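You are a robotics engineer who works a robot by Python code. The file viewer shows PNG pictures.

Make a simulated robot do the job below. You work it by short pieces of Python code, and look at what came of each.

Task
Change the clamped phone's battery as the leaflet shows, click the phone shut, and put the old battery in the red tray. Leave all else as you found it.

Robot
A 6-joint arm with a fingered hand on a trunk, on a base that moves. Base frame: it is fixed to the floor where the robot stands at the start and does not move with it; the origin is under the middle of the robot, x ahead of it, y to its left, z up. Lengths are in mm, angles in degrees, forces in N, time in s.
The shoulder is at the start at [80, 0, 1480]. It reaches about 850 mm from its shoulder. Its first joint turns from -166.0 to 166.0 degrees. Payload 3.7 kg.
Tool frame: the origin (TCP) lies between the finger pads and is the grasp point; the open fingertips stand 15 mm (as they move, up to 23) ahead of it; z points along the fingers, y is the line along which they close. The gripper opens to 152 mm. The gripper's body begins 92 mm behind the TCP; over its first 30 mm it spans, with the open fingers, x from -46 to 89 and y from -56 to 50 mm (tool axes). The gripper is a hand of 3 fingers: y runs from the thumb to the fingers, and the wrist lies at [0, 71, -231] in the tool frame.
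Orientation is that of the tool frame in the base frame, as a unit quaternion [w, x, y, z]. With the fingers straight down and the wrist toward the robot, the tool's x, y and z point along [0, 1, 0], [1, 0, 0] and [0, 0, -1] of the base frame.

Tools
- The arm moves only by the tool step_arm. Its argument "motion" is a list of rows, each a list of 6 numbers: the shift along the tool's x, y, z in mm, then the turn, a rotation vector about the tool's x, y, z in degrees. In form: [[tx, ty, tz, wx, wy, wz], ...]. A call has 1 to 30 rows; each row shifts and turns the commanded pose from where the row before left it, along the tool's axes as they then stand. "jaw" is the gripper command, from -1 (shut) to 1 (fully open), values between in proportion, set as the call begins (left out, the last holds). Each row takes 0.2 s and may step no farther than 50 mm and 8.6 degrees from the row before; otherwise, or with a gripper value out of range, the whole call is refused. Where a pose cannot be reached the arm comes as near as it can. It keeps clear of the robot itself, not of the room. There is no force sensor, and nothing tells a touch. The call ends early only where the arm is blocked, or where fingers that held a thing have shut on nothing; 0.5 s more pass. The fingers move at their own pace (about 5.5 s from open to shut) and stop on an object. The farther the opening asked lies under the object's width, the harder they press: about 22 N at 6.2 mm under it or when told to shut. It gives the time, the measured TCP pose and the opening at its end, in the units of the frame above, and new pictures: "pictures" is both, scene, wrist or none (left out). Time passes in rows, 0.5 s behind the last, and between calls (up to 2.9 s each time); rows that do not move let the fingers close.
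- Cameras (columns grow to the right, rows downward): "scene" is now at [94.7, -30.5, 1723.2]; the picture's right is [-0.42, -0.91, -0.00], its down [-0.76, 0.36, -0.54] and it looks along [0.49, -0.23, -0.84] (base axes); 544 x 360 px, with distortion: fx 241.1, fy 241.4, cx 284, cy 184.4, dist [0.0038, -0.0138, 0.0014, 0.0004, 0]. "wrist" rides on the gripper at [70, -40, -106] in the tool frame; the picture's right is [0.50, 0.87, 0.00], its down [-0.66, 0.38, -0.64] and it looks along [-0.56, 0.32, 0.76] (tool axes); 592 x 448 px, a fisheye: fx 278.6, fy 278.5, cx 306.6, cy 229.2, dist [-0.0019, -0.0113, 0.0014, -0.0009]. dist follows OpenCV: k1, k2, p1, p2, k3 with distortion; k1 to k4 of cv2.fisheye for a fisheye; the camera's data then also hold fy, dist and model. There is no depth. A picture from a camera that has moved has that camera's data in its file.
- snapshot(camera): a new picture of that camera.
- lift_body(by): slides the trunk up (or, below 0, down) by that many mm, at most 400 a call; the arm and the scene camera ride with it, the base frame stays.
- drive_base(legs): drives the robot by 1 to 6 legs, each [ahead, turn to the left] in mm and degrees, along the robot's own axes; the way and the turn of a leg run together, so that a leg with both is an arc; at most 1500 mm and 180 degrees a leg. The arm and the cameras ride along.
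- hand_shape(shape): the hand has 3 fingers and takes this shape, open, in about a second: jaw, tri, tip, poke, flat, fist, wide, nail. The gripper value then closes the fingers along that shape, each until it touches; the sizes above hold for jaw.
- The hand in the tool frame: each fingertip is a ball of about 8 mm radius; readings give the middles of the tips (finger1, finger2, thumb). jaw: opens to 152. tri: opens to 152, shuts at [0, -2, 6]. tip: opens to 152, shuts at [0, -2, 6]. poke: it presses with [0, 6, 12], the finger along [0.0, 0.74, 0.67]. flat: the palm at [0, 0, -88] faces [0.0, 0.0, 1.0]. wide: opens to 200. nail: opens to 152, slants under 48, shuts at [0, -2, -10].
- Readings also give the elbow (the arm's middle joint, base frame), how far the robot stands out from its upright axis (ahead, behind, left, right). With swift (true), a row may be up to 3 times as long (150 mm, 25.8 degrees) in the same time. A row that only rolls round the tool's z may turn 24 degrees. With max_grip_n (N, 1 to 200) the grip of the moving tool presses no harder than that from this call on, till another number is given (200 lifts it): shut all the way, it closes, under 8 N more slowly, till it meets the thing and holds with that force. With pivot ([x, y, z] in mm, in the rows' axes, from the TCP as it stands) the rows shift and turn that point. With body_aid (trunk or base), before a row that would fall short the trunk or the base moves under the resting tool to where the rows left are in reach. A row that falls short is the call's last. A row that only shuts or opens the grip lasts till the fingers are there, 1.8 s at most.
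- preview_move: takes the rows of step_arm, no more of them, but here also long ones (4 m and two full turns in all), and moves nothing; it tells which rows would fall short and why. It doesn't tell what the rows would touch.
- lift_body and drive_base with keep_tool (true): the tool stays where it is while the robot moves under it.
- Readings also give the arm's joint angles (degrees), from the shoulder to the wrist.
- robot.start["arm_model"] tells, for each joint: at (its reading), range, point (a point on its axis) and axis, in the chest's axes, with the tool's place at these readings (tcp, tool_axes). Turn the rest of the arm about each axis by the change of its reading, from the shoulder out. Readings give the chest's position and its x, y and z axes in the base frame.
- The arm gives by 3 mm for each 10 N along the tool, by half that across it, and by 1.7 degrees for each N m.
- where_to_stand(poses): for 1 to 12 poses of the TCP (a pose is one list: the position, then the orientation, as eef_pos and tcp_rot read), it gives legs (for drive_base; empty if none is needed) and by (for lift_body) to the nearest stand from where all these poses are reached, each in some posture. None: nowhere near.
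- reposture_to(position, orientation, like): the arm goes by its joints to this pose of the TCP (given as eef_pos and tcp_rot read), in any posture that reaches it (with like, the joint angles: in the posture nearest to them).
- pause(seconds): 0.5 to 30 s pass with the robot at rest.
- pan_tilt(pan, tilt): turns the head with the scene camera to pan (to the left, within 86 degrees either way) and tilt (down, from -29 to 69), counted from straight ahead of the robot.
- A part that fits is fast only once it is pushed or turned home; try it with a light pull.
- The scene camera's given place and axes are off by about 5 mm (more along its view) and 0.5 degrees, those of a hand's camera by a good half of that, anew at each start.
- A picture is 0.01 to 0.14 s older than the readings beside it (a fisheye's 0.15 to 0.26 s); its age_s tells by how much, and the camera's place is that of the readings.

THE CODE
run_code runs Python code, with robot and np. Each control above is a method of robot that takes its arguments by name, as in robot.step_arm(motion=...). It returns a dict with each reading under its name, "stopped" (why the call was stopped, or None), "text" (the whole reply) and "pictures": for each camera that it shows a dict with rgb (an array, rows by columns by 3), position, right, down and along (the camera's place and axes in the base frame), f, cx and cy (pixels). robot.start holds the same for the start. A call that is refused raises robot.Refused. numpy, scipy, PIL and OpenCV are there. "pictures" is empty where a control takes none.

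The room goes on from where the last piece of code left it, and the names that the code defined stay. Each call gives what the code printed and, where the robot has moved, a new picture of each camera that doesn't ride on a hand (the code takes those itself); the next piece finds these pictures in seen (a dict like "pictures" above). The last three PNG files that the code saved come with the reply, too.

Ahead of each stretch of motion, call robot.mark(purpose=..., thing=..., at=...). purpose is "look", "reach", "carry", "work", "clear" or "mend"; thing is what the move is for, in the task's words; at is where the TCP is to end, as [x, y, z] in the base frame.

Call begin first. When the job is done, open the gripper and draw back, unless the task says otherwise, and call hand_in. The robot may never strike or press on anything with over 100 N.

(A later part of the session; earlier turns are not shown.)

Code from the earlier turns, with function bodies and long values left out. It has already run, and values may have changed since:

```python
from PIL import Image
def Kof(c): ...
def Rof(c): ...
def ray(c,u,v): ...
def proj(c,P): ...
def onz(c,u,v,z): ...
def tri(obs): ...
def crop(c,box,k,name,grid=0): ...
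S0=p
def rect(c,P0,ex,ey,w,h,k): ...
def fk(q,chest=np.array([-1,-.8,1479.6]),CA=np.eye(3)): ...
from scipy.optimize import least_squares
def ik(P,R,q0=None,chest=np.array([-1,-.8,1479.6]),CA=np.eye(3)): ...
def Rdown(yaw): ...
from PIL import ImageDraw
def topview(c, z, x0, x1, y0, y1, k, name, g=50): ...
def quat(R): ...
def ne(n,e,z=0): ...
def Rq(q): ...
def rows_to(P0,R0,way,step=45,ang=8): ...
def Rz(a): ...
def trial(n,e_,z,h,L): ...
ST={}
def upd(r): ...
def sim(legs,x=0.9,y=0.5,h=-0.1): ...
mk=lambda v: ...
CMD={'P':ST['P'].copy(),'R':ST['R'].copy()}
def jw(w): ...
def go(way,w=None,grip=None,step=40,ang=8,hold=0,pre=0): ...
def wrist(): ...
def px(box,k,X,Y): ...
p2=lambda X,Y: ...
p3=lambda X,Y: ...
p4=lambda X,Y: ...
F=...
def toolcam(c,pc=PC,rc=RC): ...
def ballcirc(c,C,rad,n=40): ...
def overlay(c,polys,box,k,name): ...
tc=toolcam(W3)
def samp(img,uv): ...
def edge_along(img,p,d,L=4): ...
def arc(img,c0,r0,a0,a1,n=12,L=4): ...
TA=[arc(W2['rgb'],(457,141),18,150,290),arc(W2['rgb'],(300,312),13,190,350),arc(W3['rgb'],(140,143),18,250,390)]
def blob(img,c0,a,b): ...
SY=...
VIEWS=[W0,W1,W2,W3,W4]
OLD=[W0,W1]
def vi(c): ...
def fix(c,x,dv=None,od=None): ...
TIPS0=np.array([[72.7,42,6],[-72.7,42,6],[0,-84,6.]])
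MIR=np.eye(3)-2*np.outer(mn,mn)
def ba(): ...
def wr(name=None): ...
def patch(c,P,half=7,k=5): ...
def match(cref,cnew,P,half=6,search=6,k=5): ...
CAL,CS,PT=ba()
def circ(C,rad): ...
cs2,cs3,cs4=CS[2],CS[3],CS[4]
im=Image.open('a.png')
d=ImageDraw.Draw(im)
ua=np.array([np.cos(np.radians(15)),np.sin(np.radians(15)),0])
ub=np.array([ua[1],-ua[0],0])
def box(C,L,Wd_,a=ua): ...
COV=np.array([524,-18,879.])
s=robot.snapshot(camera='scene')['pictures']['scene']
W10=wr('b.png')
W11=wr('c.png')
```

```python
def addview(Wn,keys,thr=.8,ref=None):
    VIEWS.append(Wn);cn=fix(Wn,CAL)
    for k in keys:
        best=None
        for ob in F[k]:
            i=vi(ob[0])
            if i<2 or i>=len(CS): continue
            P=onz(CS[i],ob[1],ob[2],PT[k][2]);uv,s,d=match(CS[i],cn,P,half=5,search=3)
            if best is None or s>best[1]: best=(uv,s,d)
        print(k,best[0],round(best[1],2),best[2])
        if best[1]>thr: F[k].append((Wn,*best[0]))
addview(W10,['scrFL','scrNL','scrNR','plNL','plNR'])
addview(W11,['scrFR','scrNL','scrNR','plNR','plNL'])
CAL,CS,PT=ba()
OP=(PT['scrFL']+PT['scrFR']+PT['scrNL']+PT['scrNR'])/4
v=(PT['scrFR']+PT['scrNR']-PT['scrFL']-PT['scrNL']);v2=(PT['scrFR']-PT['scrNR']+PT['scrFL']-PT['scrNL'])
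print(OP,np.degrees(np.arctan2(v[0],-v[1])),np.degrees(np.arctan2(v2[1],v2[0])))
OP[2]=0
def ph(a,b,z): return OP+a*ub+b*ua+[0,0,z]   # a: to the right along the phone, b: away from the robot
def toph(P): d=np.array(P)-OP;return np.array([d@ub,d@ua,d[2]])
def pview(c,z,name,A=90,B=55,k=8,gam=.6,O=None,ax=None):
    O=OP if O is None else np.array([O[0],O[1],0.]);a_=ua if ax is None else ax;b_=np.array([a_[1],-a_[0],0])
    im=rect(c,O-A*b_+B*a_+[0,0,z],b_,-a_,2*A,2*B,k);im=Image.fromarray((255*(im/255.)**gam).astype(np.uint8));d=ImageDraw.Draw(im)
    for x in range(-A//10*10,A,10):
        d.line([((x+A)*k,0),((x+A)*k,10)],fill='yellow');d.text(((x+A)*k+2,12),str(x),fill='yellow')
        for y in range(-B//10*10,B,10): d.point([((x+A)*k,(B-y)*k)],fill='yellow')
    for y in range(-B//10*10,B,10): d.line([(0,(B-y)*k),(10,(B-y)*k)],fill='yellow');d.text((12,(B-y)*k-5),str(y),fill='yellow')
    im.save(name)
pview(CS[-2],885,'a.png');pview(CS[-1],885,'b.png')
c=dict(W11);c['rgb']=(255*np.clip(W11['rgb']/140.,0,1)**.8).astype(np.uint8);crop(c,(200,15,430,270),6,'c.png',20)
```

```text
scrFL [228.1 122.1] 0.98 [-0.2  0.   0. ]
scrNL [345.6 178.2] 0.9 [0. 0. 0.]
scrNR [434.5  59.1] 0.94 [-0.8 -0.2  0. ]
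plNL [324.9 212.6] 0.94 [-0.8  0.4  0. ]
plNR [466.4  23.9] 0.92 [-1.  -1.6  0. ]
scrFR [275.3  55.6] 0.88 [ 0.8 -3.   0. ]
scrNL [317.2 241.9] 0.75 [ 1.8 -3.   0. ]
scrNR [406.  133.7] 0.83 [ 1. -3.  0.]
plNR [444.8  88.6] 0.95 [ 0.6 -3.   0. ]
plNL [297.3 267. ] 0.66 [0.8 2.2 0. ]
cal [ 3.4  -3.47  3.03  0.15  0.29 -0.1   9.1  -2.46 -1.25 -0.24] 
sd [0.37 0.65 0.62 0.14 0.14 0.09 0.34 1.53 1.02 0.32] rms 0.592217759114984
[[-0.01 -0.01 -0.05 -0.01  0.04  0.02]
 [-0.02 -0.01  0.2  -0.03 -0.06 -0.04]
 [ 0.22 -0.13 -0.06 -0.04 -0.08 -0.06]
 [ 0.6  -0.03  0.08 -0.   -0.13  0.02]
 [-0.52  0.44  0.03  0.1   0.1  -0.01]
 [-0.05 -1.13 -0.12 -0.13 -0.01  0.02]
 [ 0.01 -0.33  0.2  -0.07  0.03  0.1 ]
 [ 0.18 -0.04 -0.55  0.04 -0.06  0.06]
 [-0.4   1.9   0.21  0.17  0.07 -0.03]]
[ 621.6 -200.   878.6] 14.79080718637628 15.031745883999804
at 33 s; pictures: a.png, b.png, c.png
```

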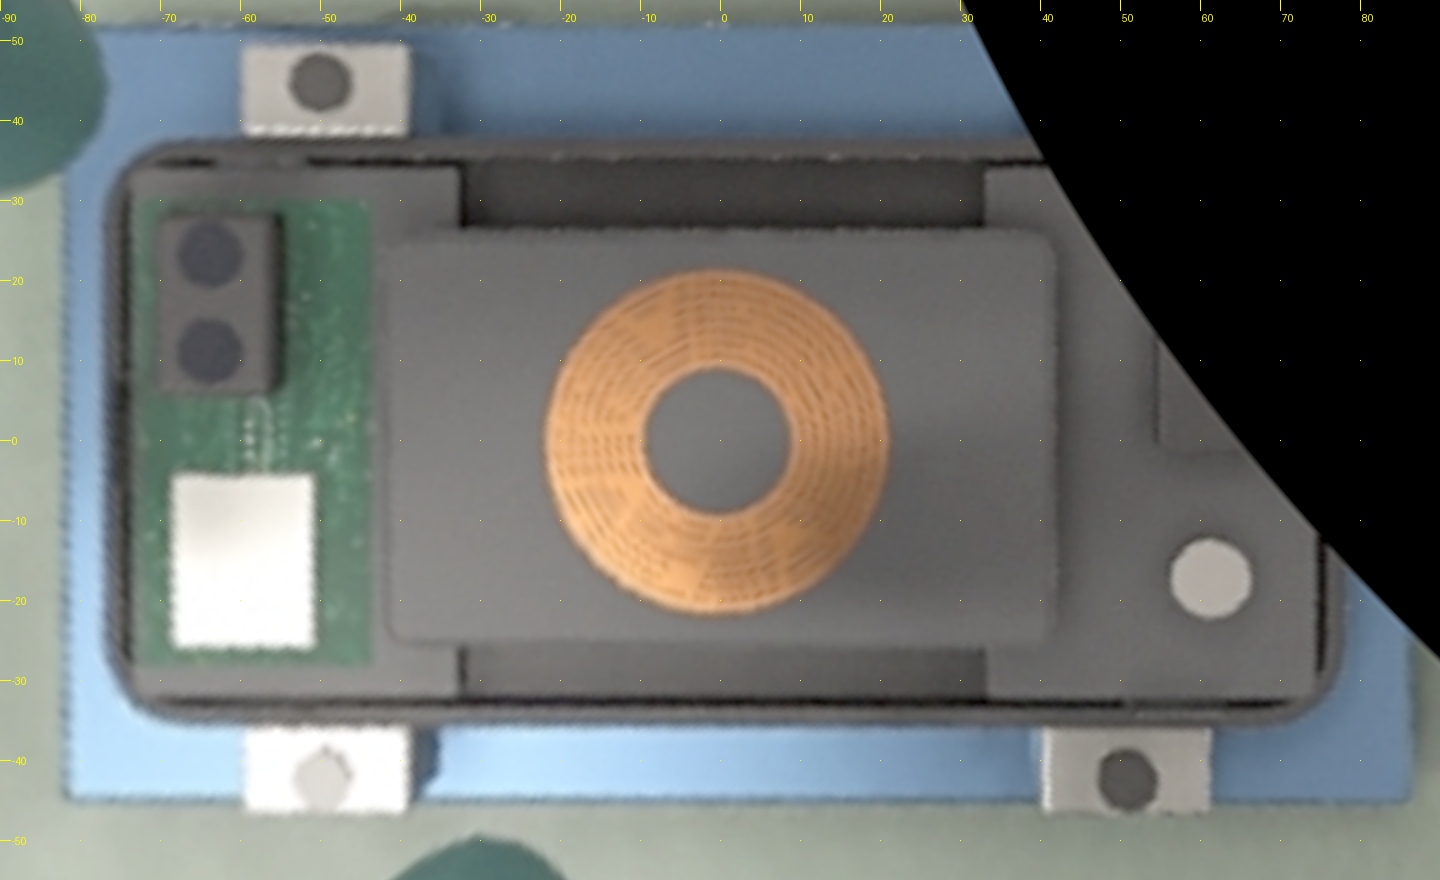

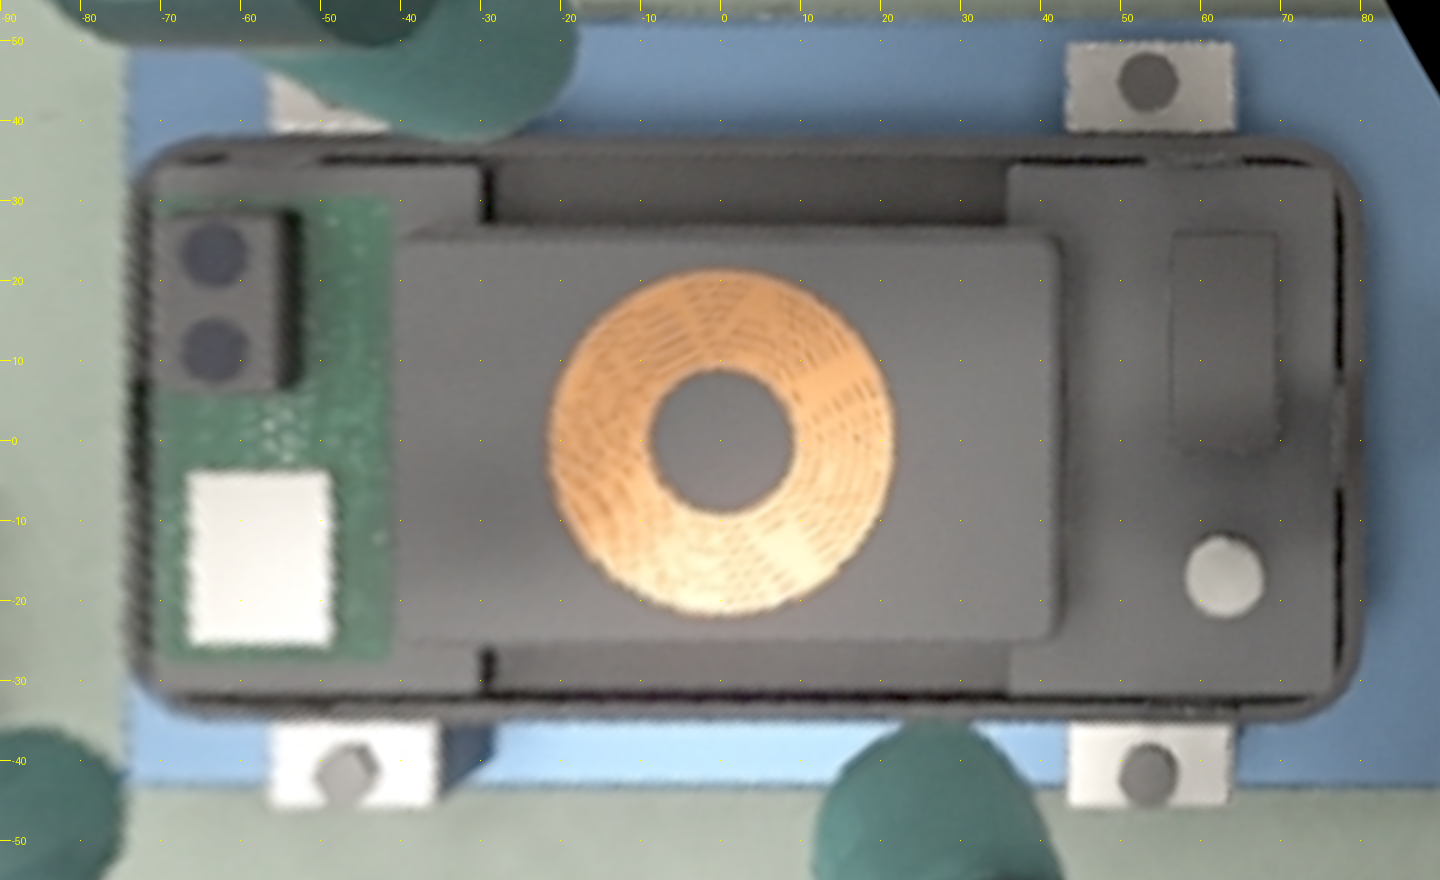

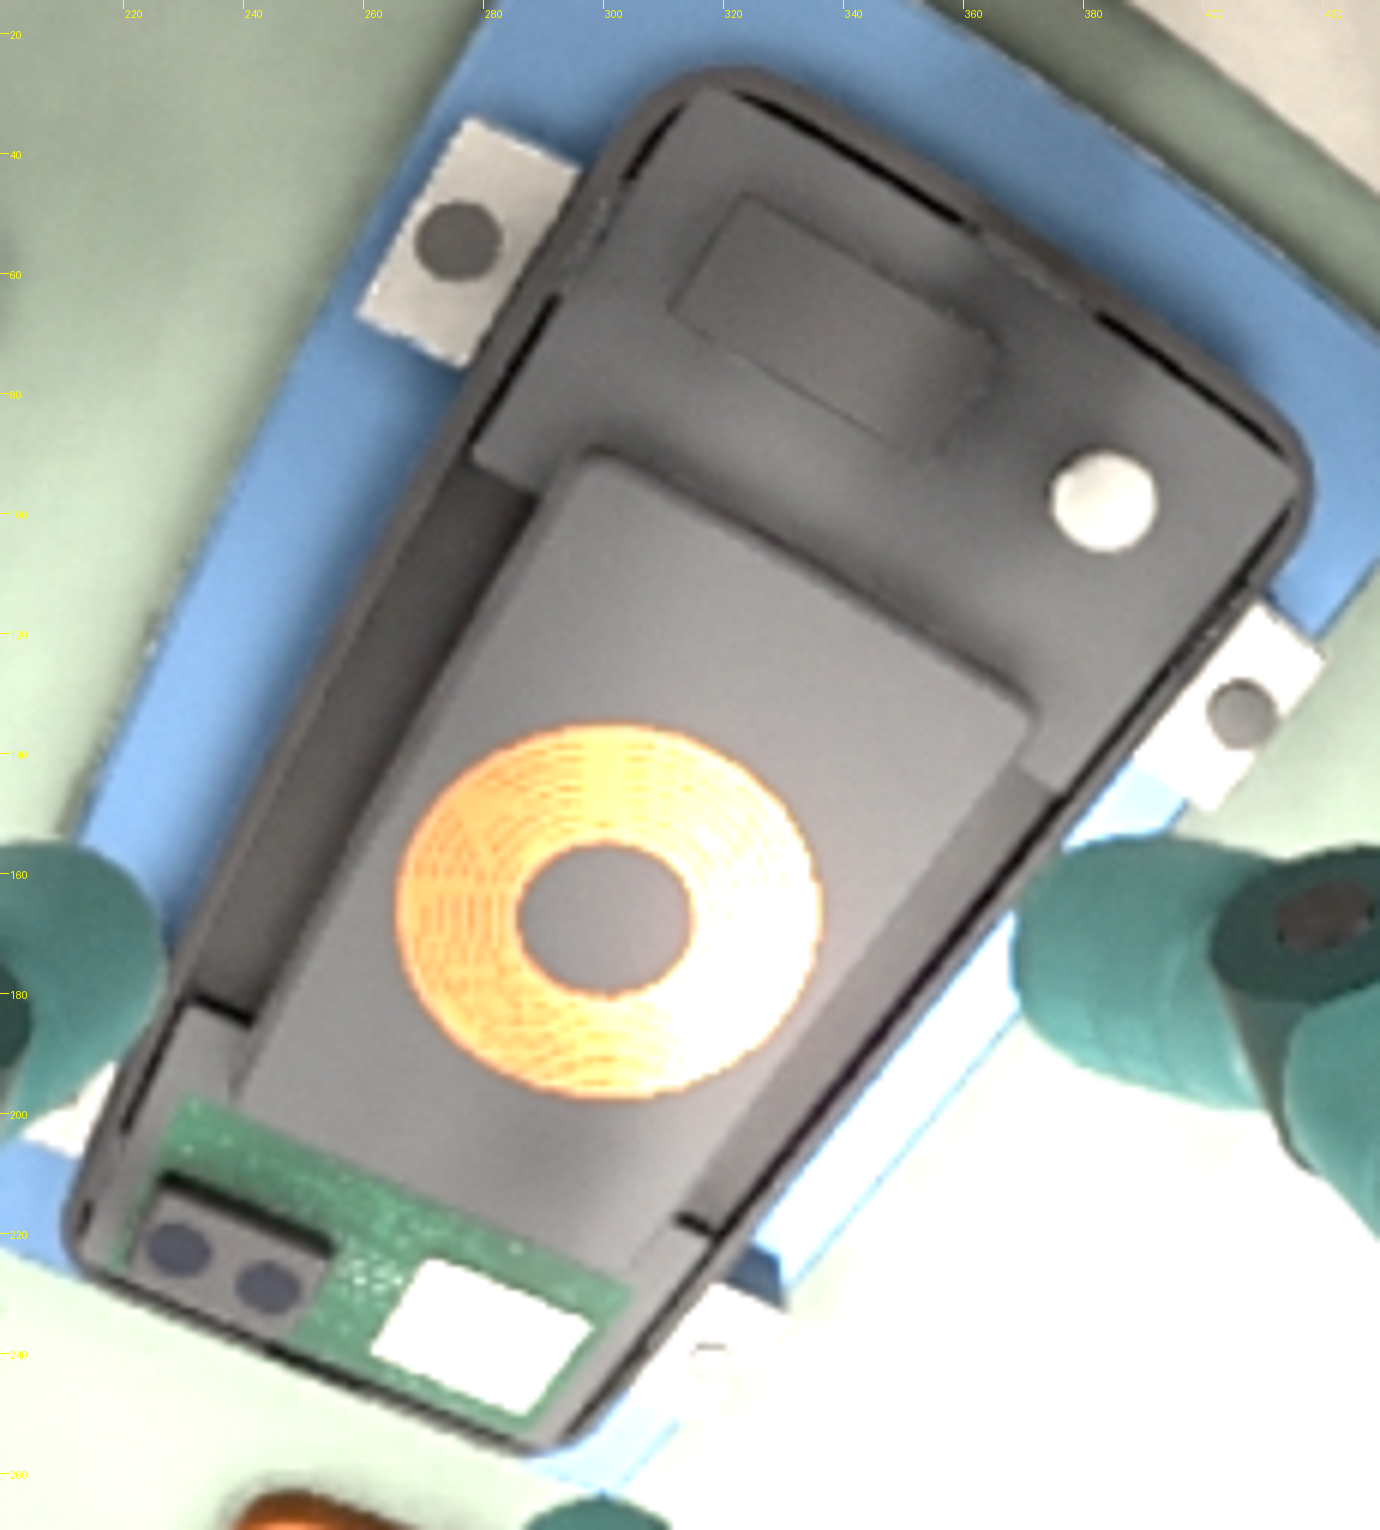

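```python
W11b=wr()
print(np.abs(W11b['rgb'].astype(int)-W11['rgb']).mean())
for k in F: F[k]=[o for o in F[k] if o[0] is not W11]
VIEWS.pop();CS=CS[:-1]
def addview(Wn,keys,thr=.8,verbose=True):
    VIEWS.append(Wn);cn=fix(Wn,CAL)
    for k in keys:
        best=None
        for ob in F[k]:
            i=vi(ob[0])
            if i<2 or i>=len(CS): continue
            P=onz(CS[i],ob[1],ob[2],PT[k][2]);uv,s,d=match(CS[i],cn,P,half=5,search=6)
            if best is None or s>best[1]: best=(uv,s,d)
        if verbose: print(k,best[0],round(best[1],2),best[2])
        if best[1]>thr: F[k].append((Wn,*best[0]))
addview(W11b,['scrFR','scrNL','scrNR','plNR','plNL'])
CAL,CS,PT=ba()
def height(c1,c2,P,half=4,zs=np.arange(868,894,.25)):
    uv=proj(c1,P)[0];best=[]
    for z in zs:
        Q=onz(c1,*uv,z);a=patch(c1,Q,half,4).astype(float).mean(2);b=patch(c2,Q,half,4).astype(float).mean(2)
        best.append((np.corrcoef(a.ravel(),b.ravel())[0,1],Q))
    s,Q=max(best,key=lambda t:t[0]);return round(float(s),2),toph(Q)
for nm,(a,b,h) in dict(coil=(0,0,12),corner=(40,24,4),deckFR=(33,32,3),deckNR=(33,-30,3),board=(-44,29,3),shield=(-51,-25,4),cam=(-64,11,5),motor=(61,-17,7),slit=(-51,35,3),slit2=(50,-33,3),well=(-32,-29,3)).items():
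    print(nm,height(CS[-2],CS[-1],ph(a,b,885),h))
pview(CS[-1],885,'b.png')
```

```text
cam-derived TCP [ 620.9 -200.8  935.5] yaw 195.05 tilt [-0.3  0.1]
0.8213544180341056
scrFR [276.1  54.7] 0.96 [ 0.8 -3.2  0. ]
scrNL [318.  241.4] 0.88 [ 1.  -3.4  0. ]
scrNR [406.9 133.6] 0.89 [ 0.6 -3.4  0. ]
plNR [445.2  88. ] 0.95 [ 0.8 -3.   0. ]
plNL [297.9 266.8] 0.68 [0.8 2.  0. ]
cal [ 3.4  -3.48  3.03  0.15  0.28 -0.1   9.11 -2.5  -1.25 -0.24] 
sd [0.37 0.65 0.62 0.14 0.14 0.09 0.34 1.52 1.02 0.32] rms 0.6199289295159415
[[-0.01 -0.01 -0.04 -0.01  0.04  0.02]
 [-0.02 -0.01  0.2  -0.03 -0.06 -0.04]
 [ 0.22 -0.13 -0.06 -0.04 -0.08 -0.06]
 [ 0.6  -0.03  0.07 -0.   -0.14  0.02]
 [-0.52  0.42  0.03  0.09  0.1  -0.02]
 [-0.04 -1.14 -0.11 -0.13 -0.01  0.02]
 [ 0.01 -0.34  0.22 -0.07  0.03  0.1 ]
 [ 0.18 -0.05 -0.55  0.04 -0.07  0.05]
 [-0.41  2.42  0.19  0.19  0.08 -0.02]]
coil (0.56, array([  0. ,   0. , 885.2]))
corner (0.93, array([ 39.9,  24. , 885.8]))
deckFR (0.98, array([ 33.6,  32.2, 877.5]))
deckNR (0.94, array([ 33.6, -32.7, 877.2]))
board (0.78, array([-45.9,  29. , 880.2]))
shield (0.99, array([-52.8, -26.3, 880.8]))
cam (0.98, array([-64.1,  11. , 884.8]))
motor (0.96, array([ 61.8, -17.9, 881.8]))
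slit (0.91, array([-53.9,  35.3, 878.2]))
slit2 (0.96, array([ 51.4, -35.8, 877.2]))
well (0.91, array([-34.1, -31.3, 878.2]))
at 33 s; pictures: b.png
```

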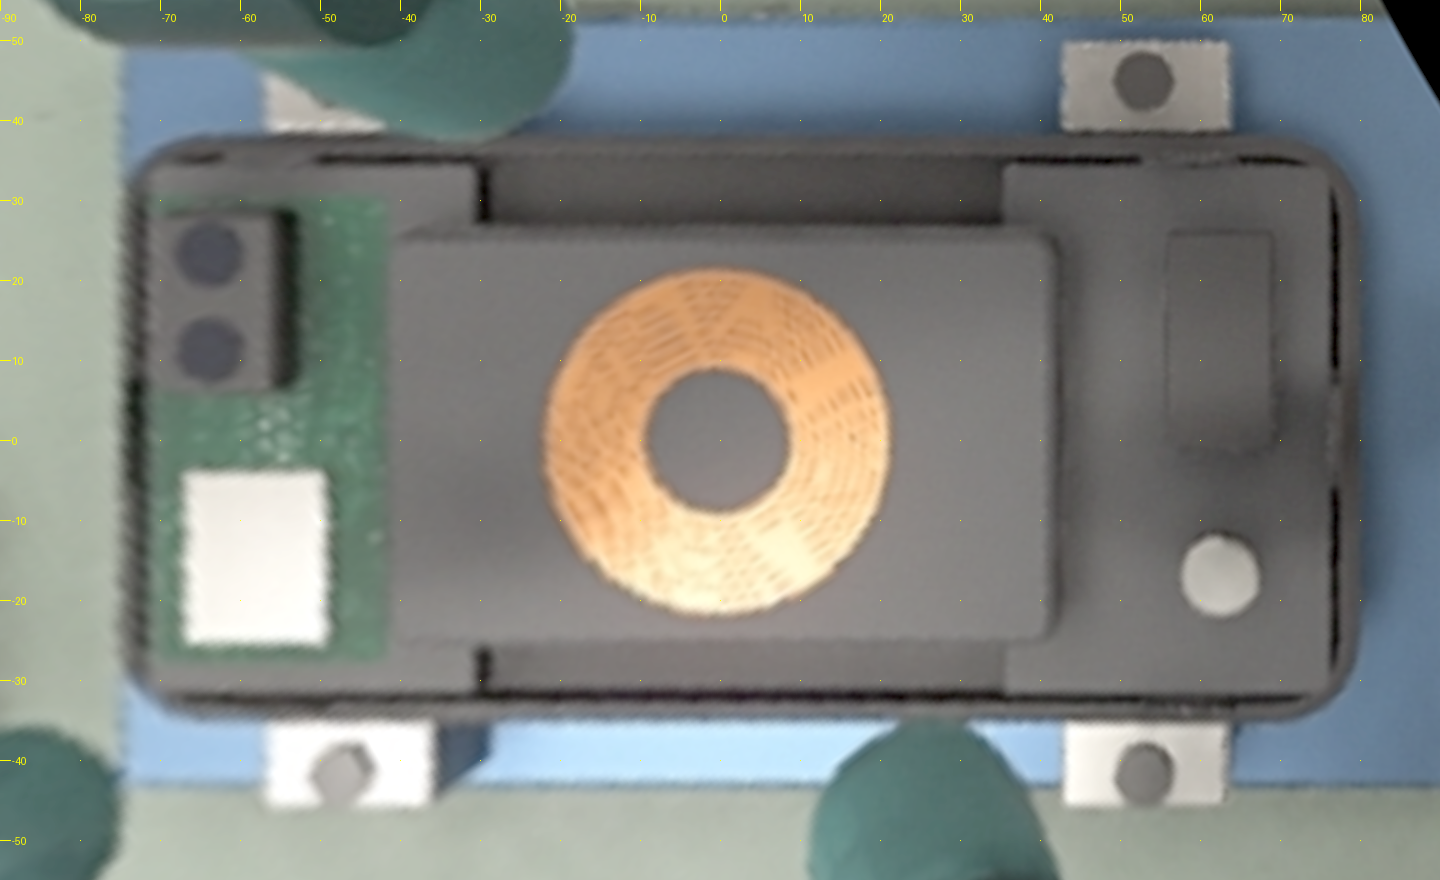

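```python
REF=[CS[-2],CS[-1]]
LM={k:PT[k].copy() for k in ('scrFL','scrFR','scrNL','scrNR','plNR')}
for nm,(a,b,h) in dict(shield=(-51,-25,4),shield2=(-68,-4.5,4),cam=(-64,11,5),motor=(61,-17,7),blkNR=(61,-46,4)).items():
    s,Q=height(REF[0],REF[1],ph(a,b,885),h);LM[nm]=ph(*Q);print(nm,s,Q)
LM['cornFR']=onz(REF[1],*proj(REF[1],ph(75,33,885))[0],877.6)
def loc(W,LMs=None,refs=None,thr=.85,verbose=False,skip=()):
    LMs=LM if LMs is None else LMs;refs=REF if refs is None else refs
    dv=np.zeros(6)
    for it,srch in enumerate((6,2)):
        cn=fix(W,CAL,dv);obs=[]
        for k,P in LMs.items():
            if k in skip: continue
            uv0=proj(cn,P)[0]
            if not(8<uv0[0]<584 and 8<uv0[1]<440): continue
            b=max((match(c,cn,P,half=5,search=srch) for c in refs),key=lambda t:t[1] if t[1]<.99999 else -1)
            if b[1]>thr and b[1]<.99999: obs.append((k,P,b[0],b[1]))
        def f(d):
            c=fix(W,CAL,d);return np.r_[d/[1.2,1.2,1.2,.15,.15,.15],np.concatenate([(proj(c,P)[0]-uv)/.4 for k,P,uv,s in obs])]
        s=least_squares(f,dv,loss='cauchy' if it else 'soft_l1',f_scale=2);dv=s.x
    c=fix(W,CAL,dv);t=fix(tc,CAL);R=Rof(c)@Rof(t).T;c['R']=R;c['P']=c['position']-R@t['position']
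    with np.printoptions(precision=2):
        print('   loc n',len(obs),'dv',dv,'res',np.sqrt(np.mean(s.fun[6:]**2)).round(2),'TCP(ph)',toph(c['P']),'yaw %.2f'%(np.degrees(np.arctan2(R[1,1],R[0,1]))%360),'tilt(a,b)',np.degrees([R[:,2]@ub,R[:,2]@ua]),'true-cmd',toph(c['P'])-toph(CMD['P']))
        if verbose: print([(o[0],round(o[3],2)) for o in obs],s.fun[6:])
    return c
robot.mark(purpose='reach',thing="the coil plate in the phone",at=list(map(float,ph(0,-11,892))))
go([(ph(0,-11,910),195,15),(ph(0,-11,898),195,6)],w=86)
W12=wr('a.png');C12=loc(W12,verbose=True)
```

```text
shield 0.99 [-52.8 -26.3 880.8]
shield2 0.99 [-70.1  -5.3 881. ]
cam 0.98 [-64.1  11.  884.8]
motor 0.96 [ 61.8 -17.9 881.8]
blkNR 0.91 [ 62.4 -48.6 879.2]
t 33.8 P [ 608.8 -202.4  898.8] yaw 195.0 tilt [-0.2  0.1] w 85.5 q [27.7, -13.1, 0.0, 129.2, -9.7, -77.4, -166.1] chest [320.8, -392.4, 1386.3] stop None
   err [-2.2  0.5  0.8] [ 0.1  0.2 -0. ] tips [[44.3, 24.9, 6.0], [-43.6, 26.0, 5.6], [-0.5, -51.0, 6.0]]
    ["joints allow a turn about the tool's z of: [70.0, 0.0]"]
   cam-derived TCP [ 609.4 -203.8  896.8] yaw 194.95 tilt [-0.2 -0.1]
   loc n 8 dv [ 1.73 -0.37  4.24  0.1  -0.05  0.07] res 0.62 TCP(ph) [  1.23 -11.14 901.06] yaw 195.02 tilt(a,b) [-0.06 -0.19] true-cmd [ 1.23 -0.14  3.06]
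[('scrFR', 0.96), ('plNR', 0.97), ('shield', 0.99), ('shield2', 0.99), ('cam', 0.97), ('motor', 0.95), ('blkNR', 0.94), ('cornFR', 0.94)] [-0.64  0.01 -0.88 -1.54  0.35  0.55 -0.23  0.18  0.13 -0.18 -0.3  -0.05
  0.38  0.7   1.12 -0.16]
at 34 s; pictures: scene, a.png
```

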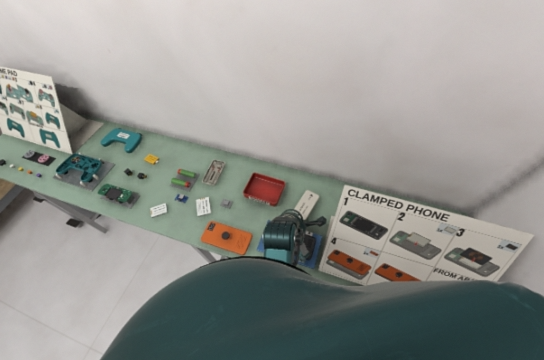

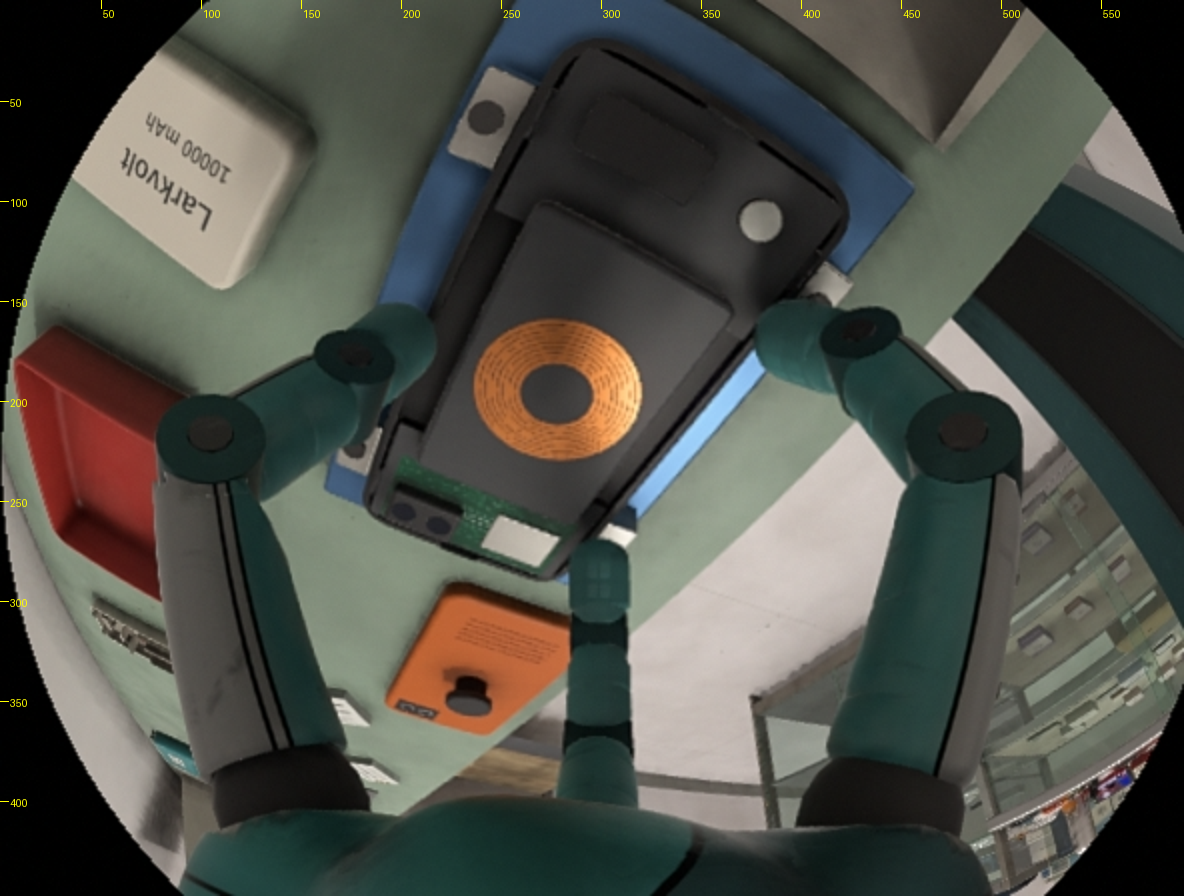

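```python
import inspect
def ba(sp=1.1,sr=.15,verbose=True):
    keys=list(F);nV=len(VIEWS)
    x0=np.r_[CAL,9,np.zeros(3),np.zeros(6*nV),np.concatenate([PT[k] if k in PT else tri(F[k])[0] for k in keys])]
    OB=[[(j,u,v) for j,k in enumerate(keys) for c,u,v in F[k] if c is V] for V in VIEWS]
    OB=[(np.array([o[0] for o in ob],int),np.array([o[1:] for o in ob])) for ob in OB]
    c0=dict(tc);c0.update(right=np.array([1.,0,0]),down=np.array([0,1.,0]),along=np.array([0,0,1.]))
    TD=[np.array([ray(c0,u,v)[1] for u,v in pts]) for pts in TA];SD=[(ray(c0,*a)[1],ray(c0,*b)[1],68 if a[1]>200 else 105) for a,b in SY]
    def cams(x): return [fix(v,x,x[10+6*i:16+6*i],x[7:10] if any(v is o for o in OLD) else None) for i,v in enumerate(VIEWS)]
    def f(x):
        res=[x[:3]/3,x[3:6]/.3,[(x[6]-8.7)/1],x[7:10]/[4,4,.7],(x[10:10+6*nV].reshape(-1,6)/[sp,sp,sp,sr,sr,sr]).ravel()]
        t=fix(tc,x);o=t['position'];Rt=Rof(t)
        for C,D in zip(TIPS0,TD): res.append((np.linalg.norm(np.cross(C-o,D@Rt.T),axis=1)-x[6])/1.0)
        for a,b,D in SD: res.append(np.cross(o+D*Rt@a-MIR@o,MIR@Rt@b)/.4)
        Ps=x[10+6*nV:].reshape(-1,3)
        for c,(j,uv) in zip(cams(x),OB):
            if len(j): res.append(((proj(c,Ps[j])-uv)/.4).ravel())
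        return np.concatenate(res)
    s=least_squares(f,x0,loss='soft_l1',f_scale=2.5);x=s.x
    sd=np.sqrt(np.diag(np.linalg.inv(s.jac.T@s.jac)))
    with np.printoptions(precision=2):
        print('cal',x[:10],'\nsd',sd[:10],'rms',np.sqrt(np.mean(s.fun**2)))
        if verbose: print(x[10:10+6*nV].reshape(-1,6))
    return x[:6],cams(x),dict(zip(keys,x[10+6*nV:].reshape(-1,3)))
for k in ('shield','shield2','cam','motor','blkNR'):
    F[k]=[(W10,*proj(REF[0],LM[k])[0]),(W11b,*match(REF[0],REF[1],LM[k],5,2)[0])];PT[k]=LM[k]
F['cornFR']=[(W11b,*proj(REF[1],LM['cornFR'])[0])];PT['cornFR']=LM['cornFR']
addview(W12,['scrFR','plNR','shield','shield2','cam','motor','blkNR','cornFR'],verbose=False)
CAL,CS,PT=ba()
def relink():
    global OP,LM,REF
    OP=(PT['scrFL']+PT['scrFR']+PT['scrNL']+PT['scrNR'])/4;print('OP',OP);OP[2]=0
    LM={k:PT[k].copy() for k in LM};REF=[CS[7],CS[8],CS[9]]
relink()
for k in PT: print(k,toph(PT[k]))
C12=loc(W12,refs=REF[:2])
for nm,(a,b,h) in dict(corner=(40,24,4),corner2=(40,-24,4),deckFR=(33,32,3),deckNR=(33,-30,3),slit2=(50,-33,3),coilR=(21,0,3),coilL=(-21,0,3)).items():
    print(nm,height(CS[7],CS[9],ph(a,b,885),h))
pview(CS[9],885,'b.png',gam=.45)
```

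```text
cal [ 3.12 -3.48  2.91  0.12  0.35 -0.02  9.06 -2.95 -1.16 -0.14] 
sd [0.39 0.77 0.74 0.17 0.16 0.1  0.41 2.02 1.36 0.34] rms 0.5086929308370279
[[-0.13 -0.04 -0.33 -0.01  0.08  0.04]
 [-0.08 -0.05  0.77 -0.04 -0.08 -0.05]
 [ 0.48 -0.23 -0.29 -0.01 -0.06 -0.1 ]
 [ 0.84 -0.04 -0.05  0.   -0.08  0.01]
 [-0.92  0.6  -0.27  0.04  0.06 -0.04]
 [-0.39 -1.4  -0.54 -0.09 -0.   -0.03]
 [-0.31 -0.54 -0.15 -0.06  0.04  0.06]
 [-0.01 -0.14 -1.22  0.07 -0.04  0.05]
 [-0.74  2.76 -0.22  0.07  0.06  0.01]
 [ 1.37 -0.26  3.69  0.03 -0.03  0.08]]
OP [ 621.4 -200.   877.8]
knob [ -0.2  -0.1 902. ]
lens1 [-63.6  23.3 888.1]
lens2 [-63.4  11.1 888.2]
scrFL [-52.2  45.4 878.4]
scrNL [-52.3 -45.  877.9]
plNL [-95.1 -54.4 862.8]
plFL [-94.2  54.2 863.9]
camA [-54.1  30.5 888.1]
camB [-54.1   3.6 887.6]
camC [-72.8   3.5 887.9]
camD [-72.9  30.6 887.6]
scrNR [ 52.4 -45.5 877.9]
plNR [ 93.5 -55.4 862.4]
leafBL [108.6 -56.4 861.5]
leafF [109.9 138.6 858.1]
scrFR [ 52.1  45.1 876.9]
l1 [ 64.1  23.  885.8]
l2 [ 64.4 -23.6 888.1]
l3 [ 44.   23.2 887.3]
shield [-53.1 -26.5 879.8]
shield2 [-70.3  -5.4 880.2]
cam [-64.2  10.9 884.1]
motor [ 61.8 -18.  881.4]
blkNR [ 62.5 -48.9 877.8]
cornFR [ 75.2  32.7 874.8]
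   loc n 8 dv [ 1.31 -0.36  3.52  0.07 -0.02  0.02] res 0.52 TCP(ph) [  1.2  -11.31 900.35] yaw 194.97 tilt(a,b) [-0.05 -0.23] true-cmd [ 1.1  -0.54  2.35]
corner (0.85, array([ 39.9,  24. , 885.5]))
corner2 (0.79, array([ 39.9, -23.8, 885.8]))
deckFR (0.97, array([ 33.5,  32.2, 877.8]))
deckNR (0.85, array([ 33.5, -32.5, 878. ]))
slit2 (0.53, array([ 51.5, -36. , 876.8]))
coilR (0.77, array([ 21.,  -0., 885.]))
coilL (0.98, array([-20.9,   0. , 885.2]))
at 34 s; pictures: b.png
```

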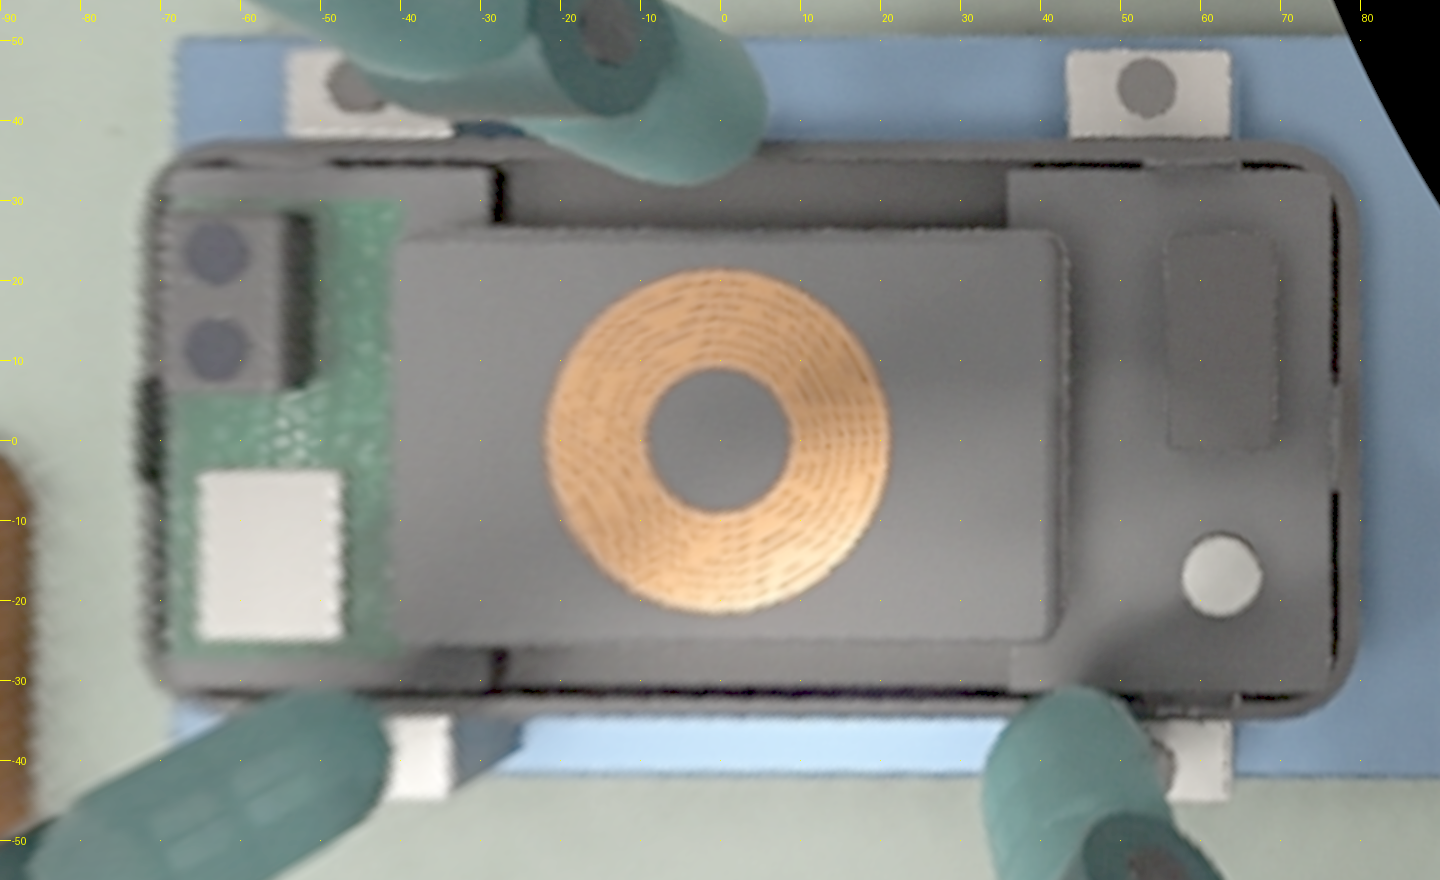

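```python
def rel(a,b,z): return CMD['P']+a*ub+b*ua+[0,0,z]
go([(rel(-1.1,.5,-9.5),195,3.2)])
W13=wr('a.png');C13=loc(W13)
```

```text
t 34.6 P [ 608.5 -202.1  897.4] yaw 195.0 tilt [-0.2 -0. ] w 85.8 q [27.6, -12.6, 0.0, 128.4, -9.8, -77.4, -166.0] chest [317.6, -393.9, 1386.6] stop None
   err [-2.7 -0.4  8.9] [-0.   0.2 -0. ] tips [[43.9, 25.9, 5.2], [-44.4, 26.0, 5.8], [-0.5, -51.0, 6.0]]
    ["joints allow a turn about the tool's z of: [70.0, 0.0]"]
   cam-derived TCP [ 610.2 -203.   897.6] yaw 195.07 tilt [-0.4 -0.1]
   loc n 10 dv [ 0.72 -0.83 -1.12 -0.06 -0.04 -0.04] res 1.36 TCP(ph) [  1.07 -11.03 896.36] yaw 195.03 tilt(a,b) [ 0.1  -0.44] true-cmd [ 2.06 -0.76  7.86]
at 35 s; pictures: scene, a.png
```

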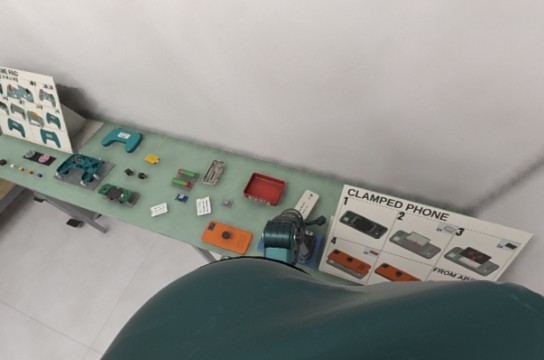

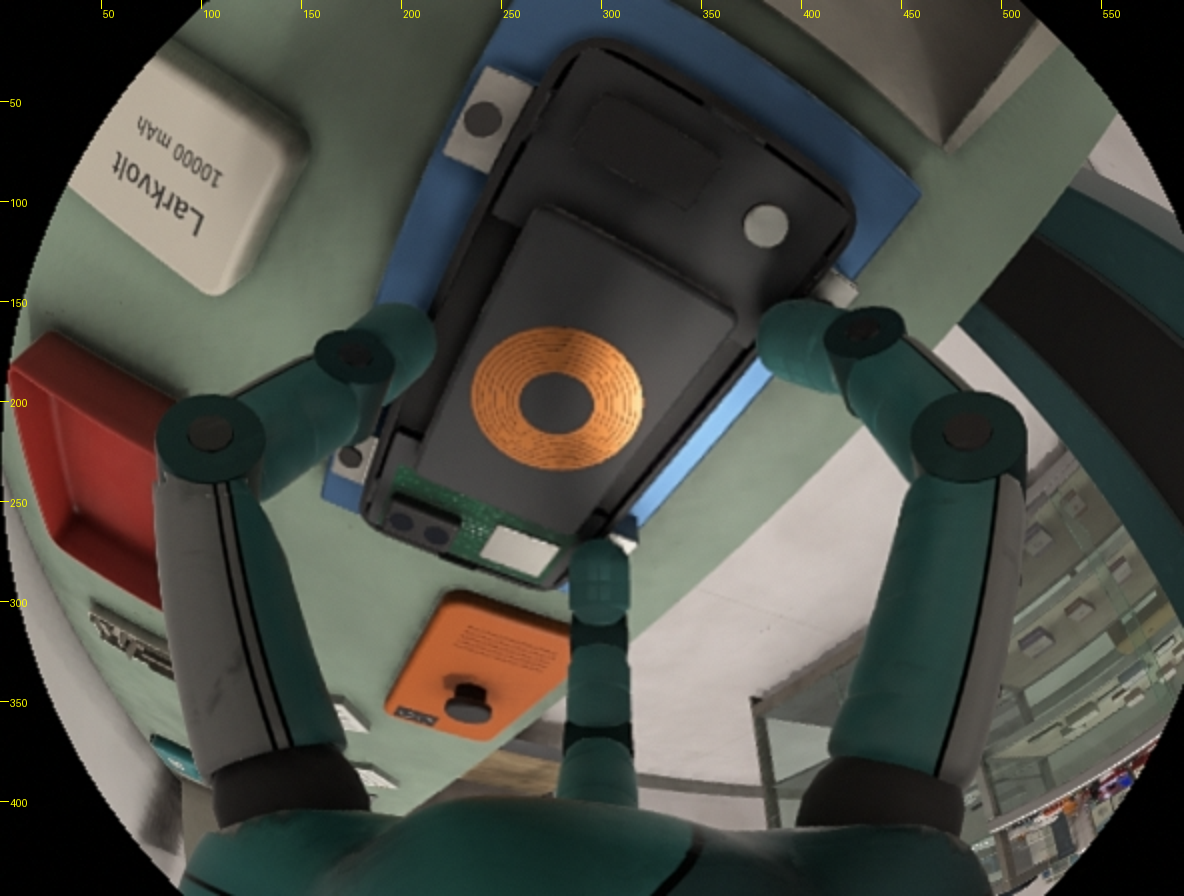

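```python
tcf=fix(tc,CAL)
def bright(c,top=150,g=.7):
    d=dict(c);d['rgb']=(255*np.clip(c['rgb']/top,0,1)**g).astype(np.uint8);return d
def multi(n=6):
    cs=[robot.snapshot(camera='wrist')['pictures']['wrist'] for _ in range(n)];d=dict(cs[0]);d['rgb']=np.mean([c['rgb'] for c in cs],0).round().astype(np.uint8);return d
overlay(bright(W13),[ballcirc(tcf,t,8) for t in ST['r']['fingertips']],(140,120,470,330),5,'a.png')
crop(bright(W13),(260,240,350,320),10,'b.png',10);crop(bright(W12),(260,240,350,320),10,'c.png',10)
a=np.hstack([np.array(Image.open('b.png')),np.array(Image.open('c.png'))])
crop(bright(W13),(360,120,450,200),10,'b.png',10);crop(bright(W12),(360,120,450,200),10,'c.png',10)
b=np.hstack([np.array(Image.open('b.png')),np.array(Image.open('c.png'))])
Image.fromarray(np.vstack([a,b])).save('b.png')
crop(S0,(340,170,410,260),12,'c.png',10)
C13=loc(W13,verbose=True,thr=.92)
print(ST['r']['text'])
```

```text
loc n 8 dv [ 0.7  -0.96 -1.23 -0.01 -0.08 -0.02] res 0.36 TCP(ph) [  1.12 -11.02 896.28] yaw 195.05 tilt(a,b) [ 0.06 -0.39] true-cmd [ 2.12 -0.75  7.78]
[('scrFL', 0.93), ('scrFR', 0.99), ('plNR', 0.98), ('shield', 0.99), ('shield2', 0.99), ('cam', 0.99), ('motor', 0.97), ('cornFR', 0.98)] [ 0.06 -0.14  0.08 -0.07 -0.57 -0.8   0.   -0.11 -0.41  0.22  0.02 -0.13
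  0.59  0.68  0.   -0.01]
time: 34.6
eef_pos: [608.5, -202.1, 897.4]
tcp_rot: [0.001, 0.793, -0.609, -0.001]
grip_width: 85.8
shape: jaw
fingertips: [[43.9, 25.9, 5.2], [-44.4, 26.0, 5.8], [-0.5, -51.0, 6.0]]
joint angles: [27.6, -12.6, 0.0, 128.4, -9.8, -77.4, -166.0]
elbow: [327.8, -346.3, 1046.8]
joints allow a turn about the tool's z of: [70.0, 0.0]
trunk travel left (down, up): [-746.0, 94.0]
robot x, y, heading: [317.2, -393.3, 57.7]
stands out: [384.0, 268.0, 304.0, 304.0]
chest position: [317.6, -393.9, 1386.6]
chest axes: [[0.5338, 0.8456, 0.002], [-0.8456, 0.5338, -0.0011], [-0.002, -0.0011, 1.0]]
head pan, tilt: [-25.1, 57.4]
at 35 s; pictures: a.png, b.png, c.png
```

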